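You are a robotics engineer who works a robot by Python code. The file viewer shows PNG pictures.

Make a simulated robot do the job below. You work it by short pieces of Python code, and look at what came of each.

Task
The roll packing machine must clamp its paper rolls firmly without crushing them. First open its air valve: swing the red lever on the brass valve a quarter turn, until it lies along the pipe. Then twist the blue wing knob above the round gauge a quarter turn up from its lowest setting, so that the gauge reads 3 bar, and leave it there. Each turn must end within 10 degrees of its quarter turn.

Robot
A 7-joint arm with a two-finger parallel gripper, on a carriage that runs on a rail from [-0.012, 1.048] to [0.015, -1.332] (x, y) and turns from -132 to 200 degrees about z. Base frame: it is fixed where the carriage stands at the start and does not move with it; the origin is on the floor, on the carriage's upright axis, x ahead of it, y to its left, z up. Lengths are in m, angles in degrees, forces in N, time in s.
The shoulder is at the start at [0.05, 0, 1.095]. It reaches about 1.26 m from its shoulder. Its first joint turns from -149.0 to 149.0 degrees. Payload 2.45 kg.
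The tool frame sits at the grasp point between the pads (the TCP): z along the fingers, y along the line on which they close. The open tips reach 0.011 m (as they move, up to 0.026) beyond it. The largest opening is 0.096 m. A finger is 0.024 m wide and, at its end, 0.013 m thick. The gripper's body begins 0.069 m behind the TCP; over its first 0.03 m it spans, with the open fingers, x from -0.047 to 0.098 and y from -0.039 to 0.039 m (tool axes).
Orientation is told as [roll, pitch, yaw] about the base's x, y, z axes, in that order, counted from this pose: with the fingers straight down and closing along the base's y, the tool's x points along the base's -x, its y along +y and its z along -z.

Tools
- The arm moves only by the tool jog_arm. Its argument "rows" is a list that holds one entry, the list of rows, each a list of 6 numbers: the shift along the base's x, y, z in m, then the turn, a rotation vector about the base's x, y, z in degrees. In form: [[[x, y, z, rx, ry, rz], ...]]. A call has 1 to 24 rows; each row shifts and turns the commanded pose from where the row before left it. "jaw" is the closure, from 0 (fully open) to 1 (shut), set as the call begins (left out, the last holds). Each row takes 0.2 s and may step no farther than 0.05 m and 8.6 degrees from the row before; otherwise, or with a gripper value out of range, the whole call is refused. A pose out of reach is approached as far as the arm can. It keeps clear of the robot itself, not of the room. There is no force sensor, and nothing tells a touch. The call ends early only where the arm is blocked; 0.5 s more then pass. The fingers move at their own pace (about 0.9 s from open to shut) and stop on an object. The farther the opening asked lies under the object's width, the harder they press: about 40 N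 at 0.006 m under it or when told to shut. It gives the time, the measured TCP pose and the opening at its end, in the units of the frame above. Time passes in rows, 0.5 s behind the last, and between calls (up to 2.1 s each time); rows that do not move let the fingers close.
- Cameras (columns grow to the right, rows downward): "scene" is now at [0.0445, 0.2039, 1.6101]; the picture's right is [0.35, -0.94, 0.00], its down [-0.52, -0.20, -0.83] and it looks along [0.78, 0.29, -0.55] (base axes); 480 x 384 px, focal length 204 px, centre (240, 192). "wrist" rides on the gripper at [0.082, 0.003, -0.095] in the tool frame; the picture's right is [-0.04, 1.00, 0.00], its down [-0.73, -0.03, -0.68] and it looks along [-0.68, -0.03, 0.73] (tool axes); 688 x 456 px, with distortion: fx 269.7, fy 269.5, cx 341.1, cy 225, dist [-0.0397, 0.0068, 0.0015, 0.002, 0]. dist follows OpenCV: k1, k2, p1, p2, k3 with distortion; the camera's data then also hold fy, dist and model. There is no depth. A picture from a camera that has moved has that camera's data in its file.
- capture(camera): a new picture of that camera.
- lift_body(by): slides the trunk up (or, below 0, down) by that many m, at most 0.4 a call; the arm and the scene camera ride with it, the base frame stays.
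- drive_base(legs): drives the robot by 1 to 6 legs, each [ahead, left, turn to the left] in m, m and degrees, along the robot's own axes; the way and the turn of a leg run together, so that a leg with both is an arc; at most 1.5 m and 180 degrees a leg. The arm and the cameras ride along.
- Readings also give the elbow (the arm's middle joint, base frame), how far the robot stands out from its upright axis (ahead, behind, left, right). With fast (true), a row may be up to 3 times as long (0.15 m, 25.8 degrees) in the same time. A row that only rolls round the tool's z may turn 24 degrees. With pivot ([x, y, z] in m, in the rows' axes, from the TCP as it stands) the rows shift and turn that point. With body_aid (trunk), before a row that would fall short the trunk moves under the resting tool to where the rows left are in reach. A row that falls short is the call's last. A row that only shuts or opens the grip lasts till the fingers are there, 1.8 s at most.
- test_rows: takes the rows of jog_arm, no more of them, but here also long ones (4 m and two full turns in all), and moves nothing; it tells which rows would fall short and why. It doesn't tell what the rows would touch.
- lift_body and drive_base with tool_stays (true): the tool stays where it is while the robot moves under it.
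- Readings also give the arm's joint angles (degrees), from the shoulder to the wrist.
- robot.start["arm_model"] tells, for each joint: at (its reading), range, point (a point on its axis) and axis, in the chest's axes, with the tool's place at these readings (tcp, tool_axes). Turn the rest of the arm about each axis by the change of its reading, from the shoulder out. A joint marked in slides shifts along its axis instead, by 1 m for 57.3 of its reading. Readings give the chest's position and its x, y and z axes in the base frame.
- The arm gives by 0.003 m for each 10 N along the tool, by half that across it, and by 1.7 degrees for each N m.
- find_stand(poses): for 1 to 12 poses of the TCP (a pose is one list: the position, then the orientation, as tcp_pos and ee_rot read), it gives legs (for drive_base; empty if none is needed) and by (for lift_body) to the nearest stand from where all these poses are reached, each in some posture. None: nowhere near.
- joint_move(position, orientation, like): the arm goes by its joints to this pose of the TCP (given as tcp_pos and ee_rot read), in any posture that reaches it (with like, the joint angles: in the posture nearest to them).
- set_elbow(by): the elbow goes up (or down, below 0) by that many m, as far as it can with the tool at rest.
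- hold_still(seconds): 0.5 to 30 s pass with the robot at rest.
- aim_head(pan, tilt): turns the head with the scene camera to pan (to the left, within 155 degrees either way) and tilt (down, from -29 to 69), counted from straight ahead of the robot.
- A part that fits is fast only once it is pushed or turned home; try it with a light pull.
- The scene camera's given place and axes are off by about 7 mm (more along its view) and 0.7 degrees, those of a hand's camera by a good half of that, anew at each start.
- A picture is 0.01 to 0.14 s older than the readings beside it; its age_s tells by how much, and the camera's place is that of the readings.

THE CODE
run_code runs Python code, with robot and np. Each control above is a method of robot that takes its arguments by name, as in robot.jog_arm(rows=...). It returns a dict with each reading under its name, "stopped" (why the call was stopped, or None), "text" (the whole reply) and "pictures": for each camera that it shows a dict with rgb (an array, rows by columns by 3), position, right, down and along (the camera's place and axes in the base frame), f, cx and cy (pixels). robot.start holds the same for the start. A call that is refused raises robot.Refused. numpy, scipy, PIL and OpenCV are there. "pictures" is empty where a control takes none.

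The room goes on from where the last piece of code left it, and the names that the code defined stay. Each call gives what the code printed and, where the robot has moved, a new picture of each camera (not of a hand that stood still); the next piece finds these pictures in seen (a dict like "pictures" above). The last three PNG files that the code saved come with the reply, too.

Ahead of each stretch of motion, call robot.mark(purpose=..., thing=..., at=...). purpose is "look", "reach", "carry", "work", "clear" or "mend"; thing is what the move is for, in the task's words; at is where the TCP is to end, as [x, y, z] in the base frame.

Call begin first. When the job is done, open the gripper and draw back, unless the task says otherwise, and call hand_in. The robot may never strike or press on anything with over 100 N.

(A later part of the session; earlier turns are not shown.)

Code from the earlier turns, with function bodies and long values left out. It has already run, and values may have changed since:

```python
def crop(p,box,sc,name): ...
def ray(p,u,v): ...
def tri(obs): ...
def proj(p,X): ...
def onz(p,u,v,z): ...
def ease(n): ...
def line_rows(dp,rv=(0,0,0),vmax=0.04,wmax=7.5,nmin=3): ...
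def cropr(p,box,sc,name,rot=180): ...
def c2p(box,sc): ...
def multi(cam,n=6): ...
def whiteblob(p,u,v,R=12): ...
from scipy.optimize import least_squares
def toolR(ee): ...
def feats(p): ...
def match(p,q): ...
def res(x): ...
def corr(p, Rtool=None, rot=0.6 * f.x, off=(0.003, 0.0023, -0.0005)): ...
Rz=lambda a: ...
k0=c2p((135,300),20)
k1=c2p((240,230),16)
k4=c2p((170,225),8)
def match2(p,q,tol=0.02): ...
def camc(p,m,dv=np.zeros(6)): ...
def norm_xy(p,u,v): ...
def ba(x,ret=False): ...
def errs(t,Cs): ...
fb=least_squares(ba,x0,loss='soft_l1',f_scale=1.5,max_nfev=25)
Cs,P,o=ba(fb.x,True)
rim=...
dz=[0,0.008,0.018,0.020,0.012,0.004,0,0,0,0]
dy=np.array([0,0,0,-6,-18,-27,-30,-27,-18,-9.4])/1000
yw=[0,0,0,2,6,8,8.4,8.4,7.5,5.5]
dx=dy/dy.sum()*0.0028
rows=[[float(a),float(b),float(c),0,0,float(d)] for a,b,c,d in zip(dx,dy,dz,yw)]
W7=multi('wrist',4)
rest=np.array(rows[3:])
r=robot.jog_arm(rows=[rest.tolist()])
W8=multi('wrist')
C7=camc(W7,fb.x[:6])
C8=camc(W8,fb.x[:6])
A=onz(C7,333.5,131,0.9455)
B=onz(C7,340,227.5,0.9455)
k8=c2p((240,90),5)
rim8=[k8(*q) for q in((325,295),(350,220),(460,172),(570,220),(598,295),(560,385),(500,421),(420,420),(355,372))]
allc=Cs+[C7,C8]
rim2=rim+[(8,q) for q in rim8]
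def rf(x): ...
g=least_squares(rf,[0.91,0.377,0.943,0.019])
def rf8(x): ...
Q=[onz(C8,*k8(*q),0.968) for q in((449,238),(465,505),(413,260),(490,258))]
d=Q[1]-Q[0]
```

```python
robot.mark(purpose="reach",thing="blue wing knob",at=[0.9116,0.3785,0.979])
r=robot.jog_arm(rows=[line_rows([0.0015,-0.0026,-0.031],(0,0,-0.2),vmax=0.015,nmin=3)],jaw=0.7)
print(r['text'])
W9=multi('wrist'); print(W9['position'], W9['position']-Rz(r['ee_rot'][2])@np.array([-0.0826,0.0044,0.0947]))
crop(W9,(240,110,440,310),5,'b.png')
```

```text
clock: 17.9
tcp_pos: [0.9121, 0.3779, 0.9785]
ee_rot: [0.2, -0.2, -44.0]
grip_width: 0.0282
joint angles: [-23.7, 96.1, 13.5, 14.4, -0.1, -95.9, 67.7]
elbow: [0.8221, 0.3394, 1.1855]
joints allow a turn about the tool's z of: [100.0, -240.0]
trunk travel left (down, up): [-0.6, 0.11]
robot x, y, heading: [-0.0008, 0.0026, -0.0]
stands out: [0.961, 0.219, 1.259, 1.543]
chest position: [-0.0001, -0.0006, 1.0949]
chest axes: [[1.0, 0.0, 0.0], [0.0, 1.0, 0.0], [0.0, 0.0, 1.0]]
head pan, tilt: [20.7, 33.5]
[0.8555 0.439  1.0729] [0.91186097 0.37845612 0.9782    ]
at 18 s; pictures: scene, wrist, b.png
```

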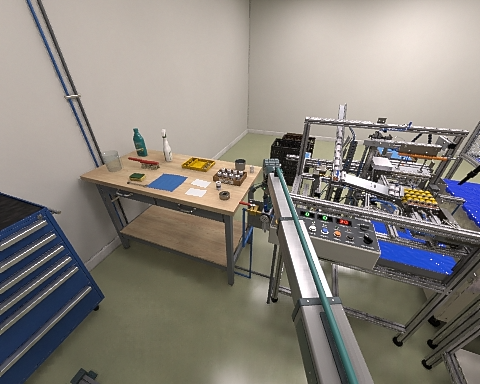

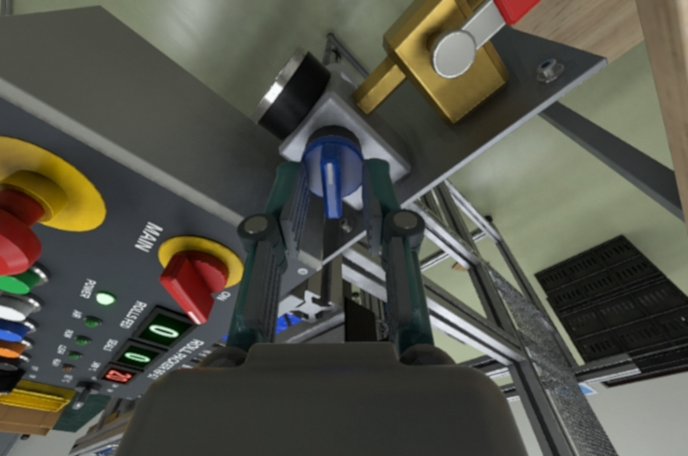

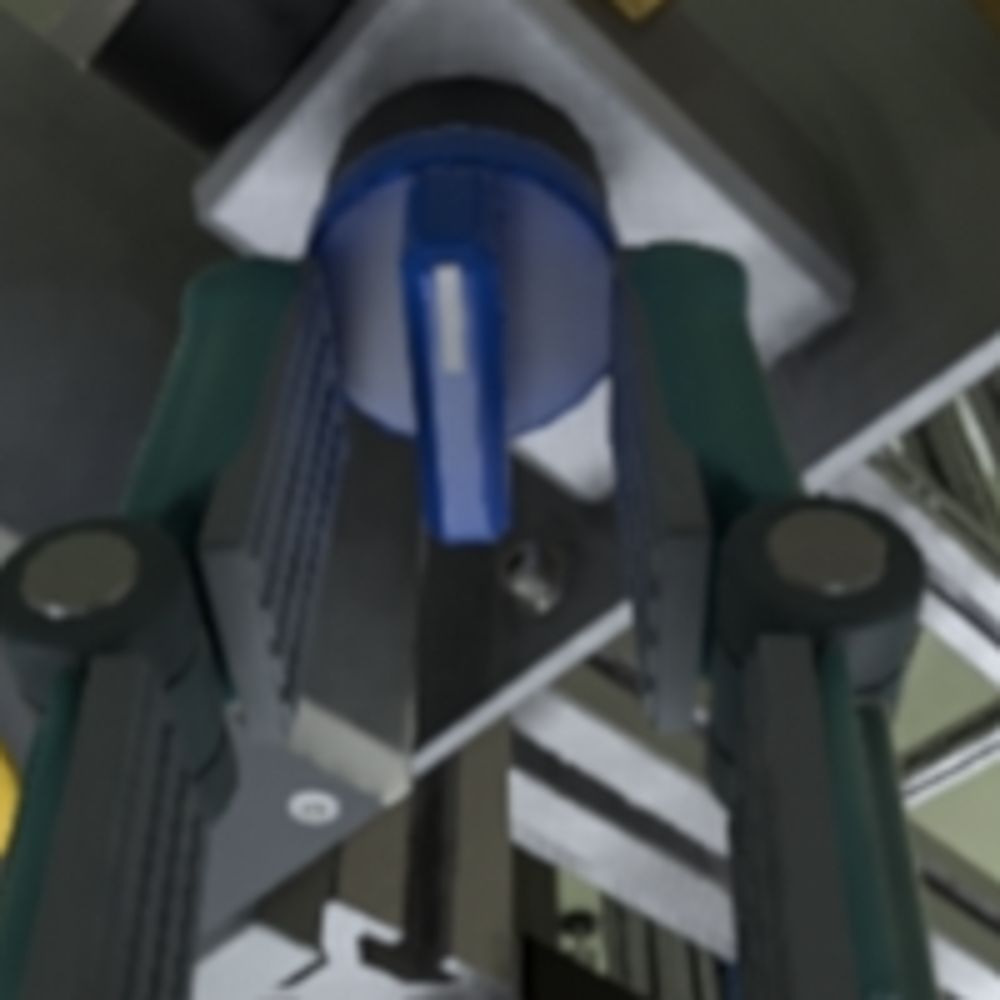

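```python
r=robot.jog_arm(rows=[[[0,0,0,0,0,0]]],jaw=0.97)
print(r['text'])
W10=multi('wrist',3)
crop(W10,(240,110,440,310),4,'a.png')
if 0.005<r['grip_width']<0.012:
    robot.mark(purpose="work",thing="blue wing knob",at=[0.912,0.378,0.9785])
    r=robot.jog_arm(rows=[[[0,0,0,0,0,-a] for a in (2,4,4,2)]])
    print(r['text'])
    W11=multi('wrist',3)
    crop(W11,(240,110,440,310),4,'b.png')
```

```text
clock: 18.8
tcp_pos: [0.9127, 0.377, 0.9785]
ee_rot: [0.0, -0.2, -44.6]
grip_width: 0.0093
joint angles: [-23.7, 96.0, 13.5, 14.4, -0.2, -96.0, 68.2]
elbow: [0.8239, 0.3356, 1.1811]
joints allow a turn about the tool's z of: [100.0, -240.0]
trunk travel left (down, up): [-0.6, 0.11]
robot x, y, heading: [-0.0008, 0.0026, -0.0]
stands out: [0.96, 0.219, 1.259, 1.543]
chest position: [-0.0002, -0.0007, 1.0949]
chest axes: [[1.0, -0.0001, 0.0001], [0.0001, 1.0, 0.0001], [-0.0001, -0.0001, 1.0]]
head pan, tilt: [20.7, 33.5]
clock: 20.1
tcp_pos: [0.9124, 0.3768, 0.9785]
ee_rot: [-0.1, -0.2, -56.1]
grip_width: 0.0093
joint angles: [-23.7, 96.0, 13.5, 14.4, -0.2, -96.1, 79.8]
elbow: [0.8213, 0.3375, 1.1818]
joints allow a turn about the tool's z of: [90.0, -250.0]
trunk travel left (down, up): [-0.6, 0.11]
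robot x, y, heading: [-0.0008, 0.0026, -0.0]
stands out: [0.96, 0.218, 1.259, 1.543]
chest position: [-0.0001, -0.0008, 1.0949]
chest axes: [[1.0, 0.0, 0.0], [0.0, 1.0, 0.0002], [0.0, -0.0002, 1.0]]
head pan, tilt: [20.7, 33.5]
at 20 s; pictures: scene, wrist, a.png, b.png
```

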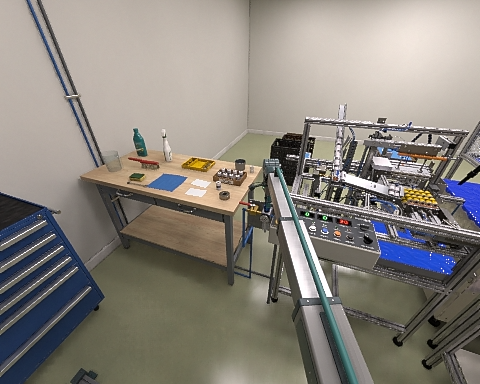

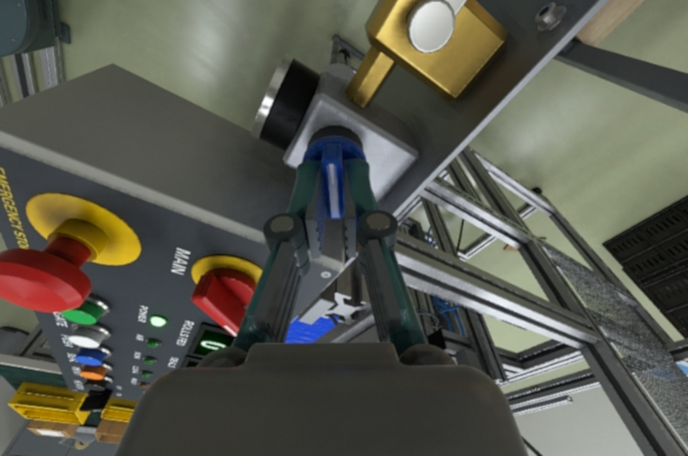

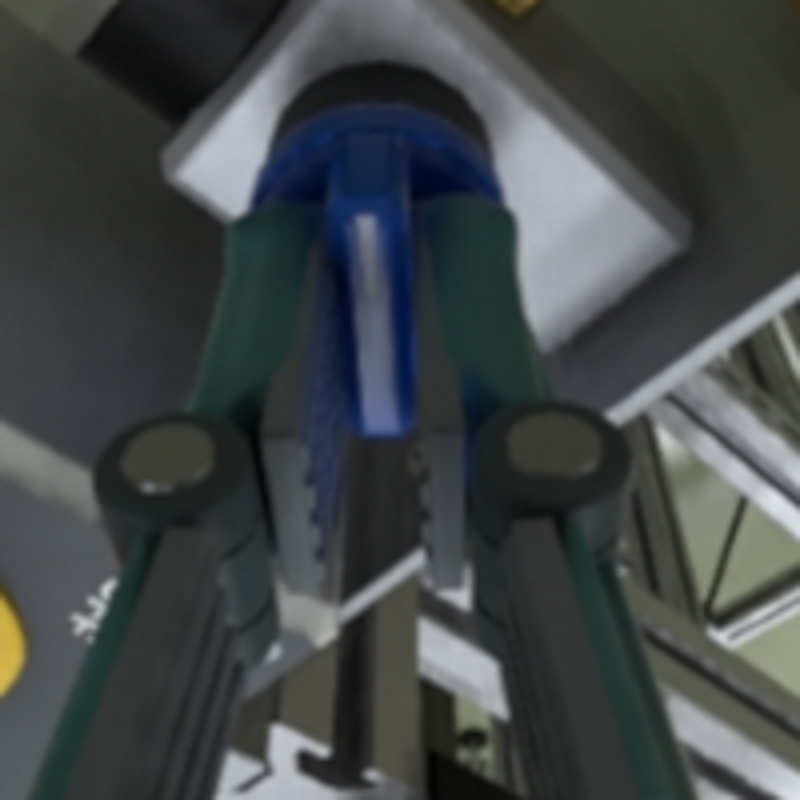

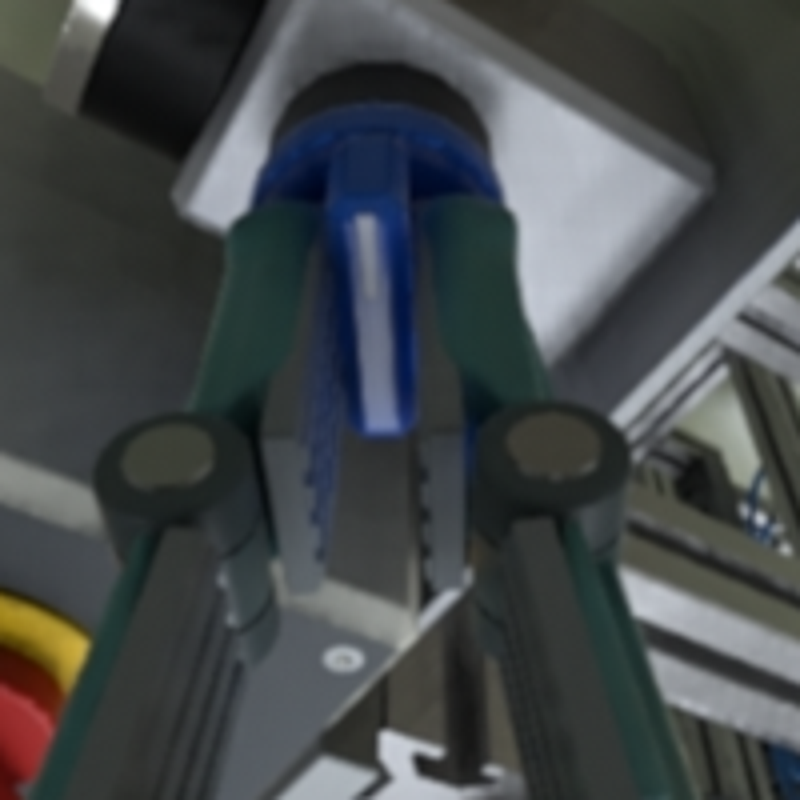

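```python
robot.mark(purpose="work",thing="blue wing knob",at=[0.912,0.378,0.9785])
st=[3,6,8.2,8.2,8.2,8.2,8.2,8.2,8.2,6.5,3.7,1.7];print(sum(st))
r=robot.jog_arm(rows=[[[0,0,0,0,0,-a] for a in st]])
print(r['text'])
W12=multi('wrist',4);S12=multi('scene',12)
crop(W12,(240,110,440,310),4,'a.png');crop(S12,(238,195,288,240),18,'b.png')
```

```text
78.3
clock: 23.3
tcp_pos: [0.9096, 0.3769, 0.9783]
ee_rot: [-0.2, -0.2, -134.8]
grip_width: 0.0093
joint angles: [-23.7, 96.0, 13.5, 14.3, 0.1, -96.4, 158.5]
elbow: [0.8214, 0.3367, 1.1819]
joints allow a turn about the tool's z of: [10.0, -330.0]
trunk travel left (down, up): [-0.6, 0.11]
robot x, y, heading: [-0.0008, 0.0026, -0.0]
stands out: [0.997, 0.219, 1.259, 1.543]
chest position: [-0.0003, -0.0005, 1.0949]
chest axes: [[1.0, 0.0001, 0.0002], [-0.0001, 1.0, -0.0001], [-0.0002, 0.0001, 1.0]]
head pan, tilt: [20.7, 33.5]
at 25 s; pictures: scene, wrist, a.png, b.png
```

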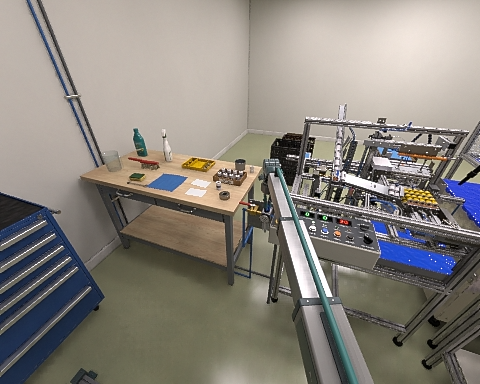

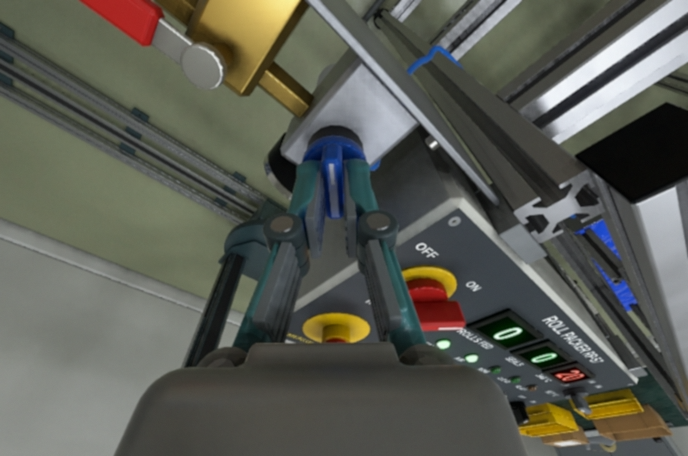

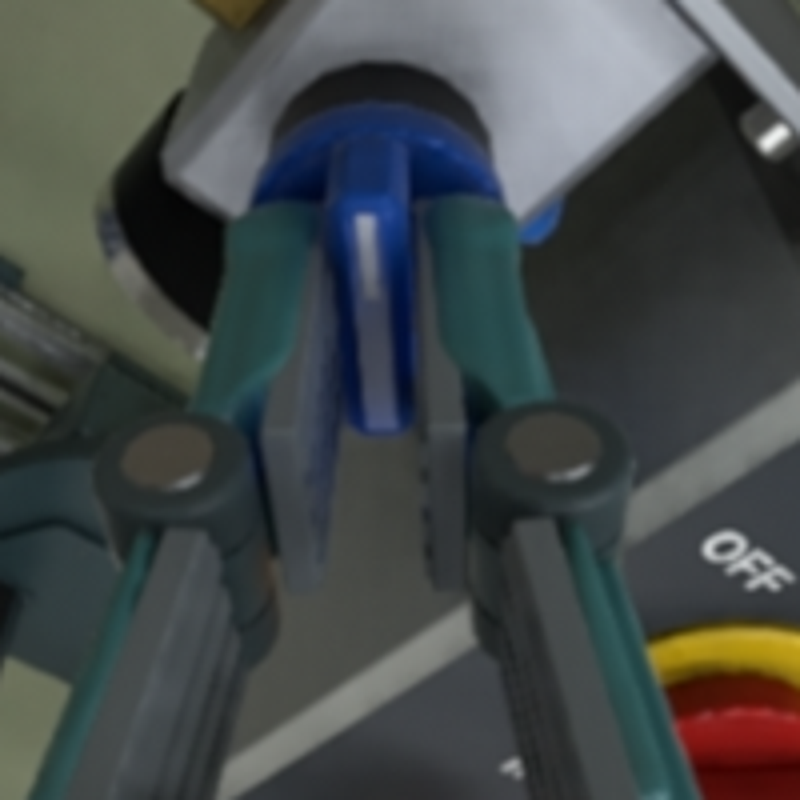

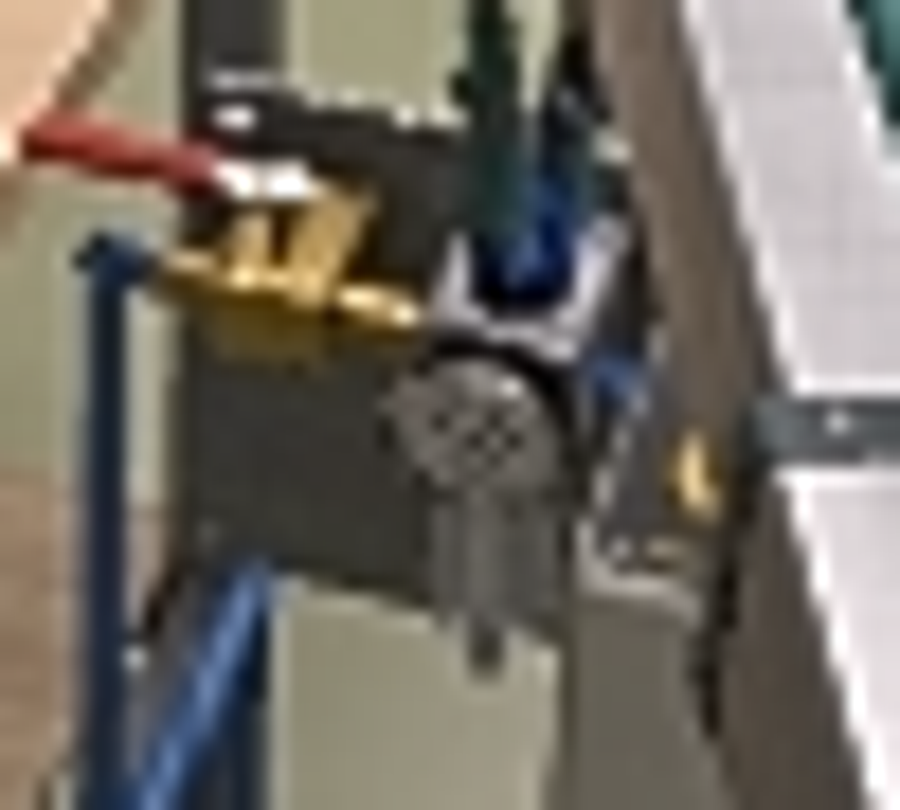

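```python
robot.mark(purpose="clear",thing="blue wing knob",at=[0.75,0.42,1.035])
r=robot.jog_arm(rows=[[[0,0,0,0,0,0],[0,0,0.008,0,0,0],[0,0,0.018,0,0,0],[0,0,0.018,0,0,0]]],jaw=0.68)
print(r['text'])
if r['stopped'] is None:
    rows=line_rows(np.array([0.75,0.42,1.035])-np.array(r['tcp_pos']),(0,0,120),wmax=8.4)
    r=robot.jog_arm(rows=[rows],jaw=0.0)
    print(r['text'])
W13=multi('wrist',8)
C13=camc(W13,fb.x[:6]);u,v=proj(C13,P['gauge'])[0];print(u,v)
cropr(W13,(int(u)-40,int(v)-35,int(u)+40,int(v)+85),9,'a.png')
cropr(W13,(230,160,470,330),4.5,'b.png')
```

```text
clock: 26.5
tcp_pos: [0.9122, 0.3772, 1.0234]
ee_rot: [-0.1, 0.1, -134.5]
grip_width: 0.0309
joint angles: [-23.6, 98.7, 13.7, 14.5, 0.1, -98.8, 158.2]
elbow: [0.822, 0.3348, 1.2245]
joints allow a turn about the tool's z of: [10.0, -330.0]
trunk travel left (down, up): [-0.6, 0.11]
robot x, y, heading: [-0.0008, 0.0026, -0.0]
stands out: [0.999, 0.219, 1.259, 1.543]
chest position: [0.0, -0.0006, 1.0949]
chest axes: [[1.0, 0.0, -0.0001], [0.0, 1.0, 0.0], [0.0001, 0.0, 1.0]]
head pan, tilt: [20.7, 33.5]
clock: 30.4
tcp_pos: [0.7494, 0.4224, 1.0352]
ee_rot: [0.1, -0.1, -14.6]
grip_width: 0.0955
joint angles: [-31.1, 100.9, 10.2, 11.0, -0.1, -100.7, 45.7]
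elbow: [0.6613, 0.3725, 1.2329]
joints allow a turn about the tool's z of: [120.0, -210.0]
trunk travel left (down, up): [-0.6, 0.11]
robot x, y, heading: [-0.0008, 0.0026, -0.0]
stands out: [0.799, 0.218, 1.259, 1.543]
chest position: [-0.0001, -0.0006, 1.0949]
chest axes: [[1.0, 0.0, 0.0], [0.0, 1.0, 0.0], [0.0, 0.0, 1.0]]
head pan, tilt: [20.7, 33.5]
331.95803776750466 217.11872318034392
at 30 s; pictures: scene, wrist, a.png, b.png
```

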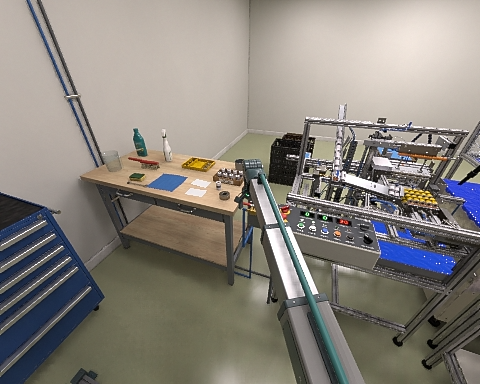

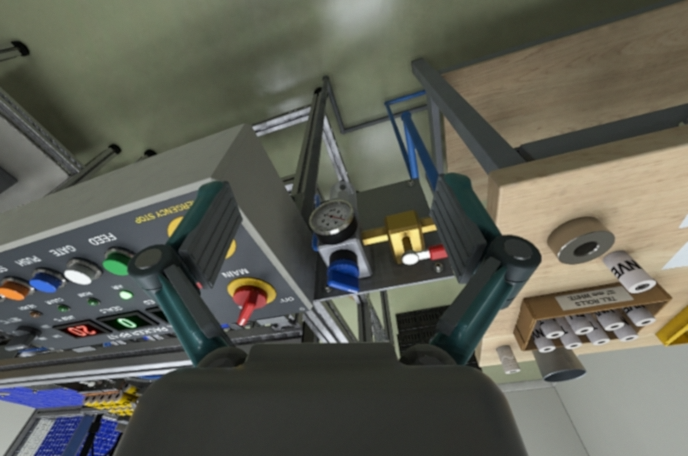

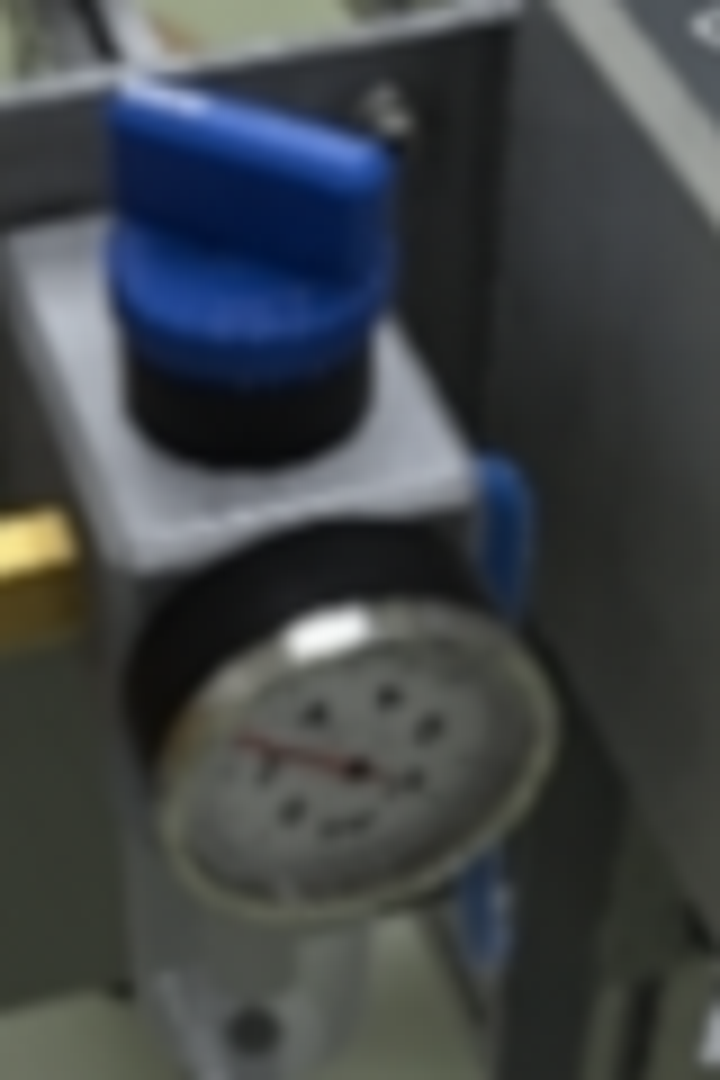

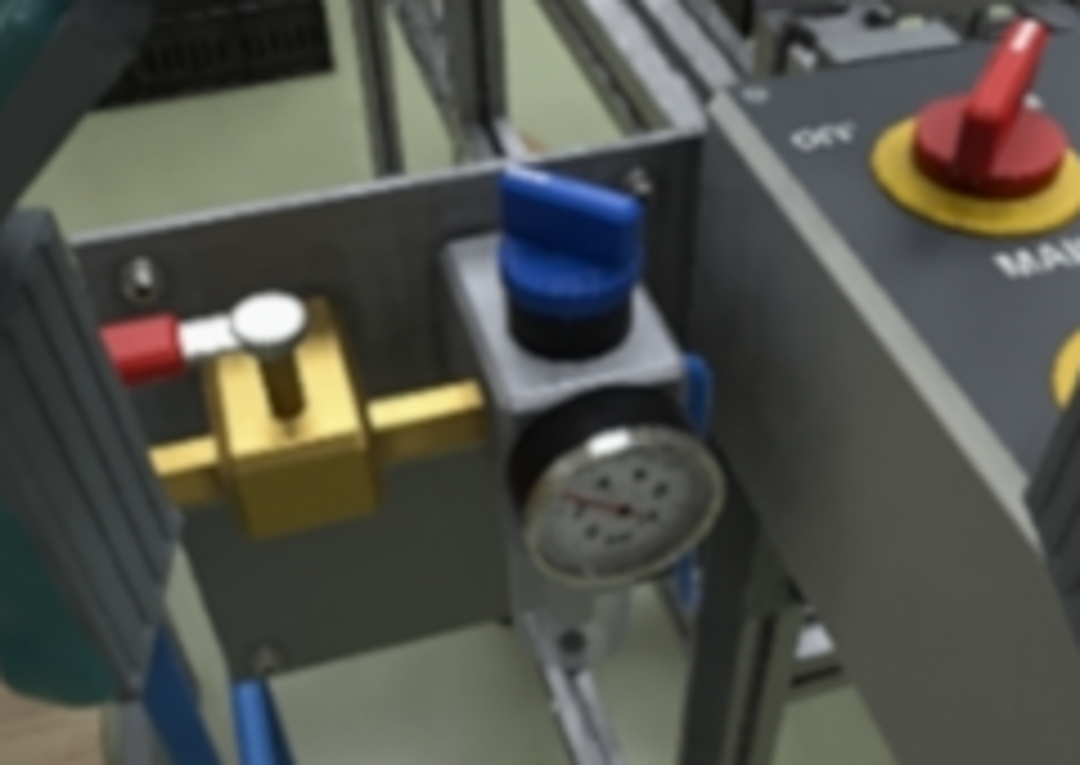

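```python
x0,y0=int(u)-40,int(v)-35
kk=lambda x,y:(x0+(720-x)/9-0.5,y0+(1080-y)/9-0.5)
def onx(p,uv,x):
    o,d=ray(p,*uv);return o+d*(x-o[0])/d[0]
G=lambda x,y:onx(C13,kk(x,y),0.8668)
ang=lambda a,b:np.degrees(np.arctan2(-(a-b)[1],(a-b)[2]))
print('needle deg from top',ang(G(236,740),G(357,770)),'-> bar',(ang(G(236,740),G(357,770))+135)/27)
nums=[G(*q) for q in((292,812),(268,768),(316,714),(388,697),(430,728),(408,781))]
def cf(x): return np.concatenate([(n[1:]-x[:2])-x[2]*np.array([-np.sin(np.radians(-135+54*i+x[3])),np.cos(np.radians(-135+54*i+x[3]))]) for i,n in enumerate(nums)])
h=least_squares(cf,[0.379,0.9,0.012,0]);print('dial',h.x,abs(h.fun).max())
A=onz(C13,*kk(125,92),0.968);B=onz(C13,*kk(375,160),0.968);print('wing mark dir',np.degrees(np.arctan2(*(A-B)[:2][::-1])),'start 135.4')
```

```text
needle deg from top -55.835814298424964 -> bar 2.9320068778361126
dial [ 0.37884219  0.90132939  0.01077453 -1.44867608] 0.0004322163222697552
wing mark dir 47.61465455761761 start 135.4
at 30 s; pictures: none, as the robot has not moved
```

Request:
hand_in()

```text
Handed in.
```

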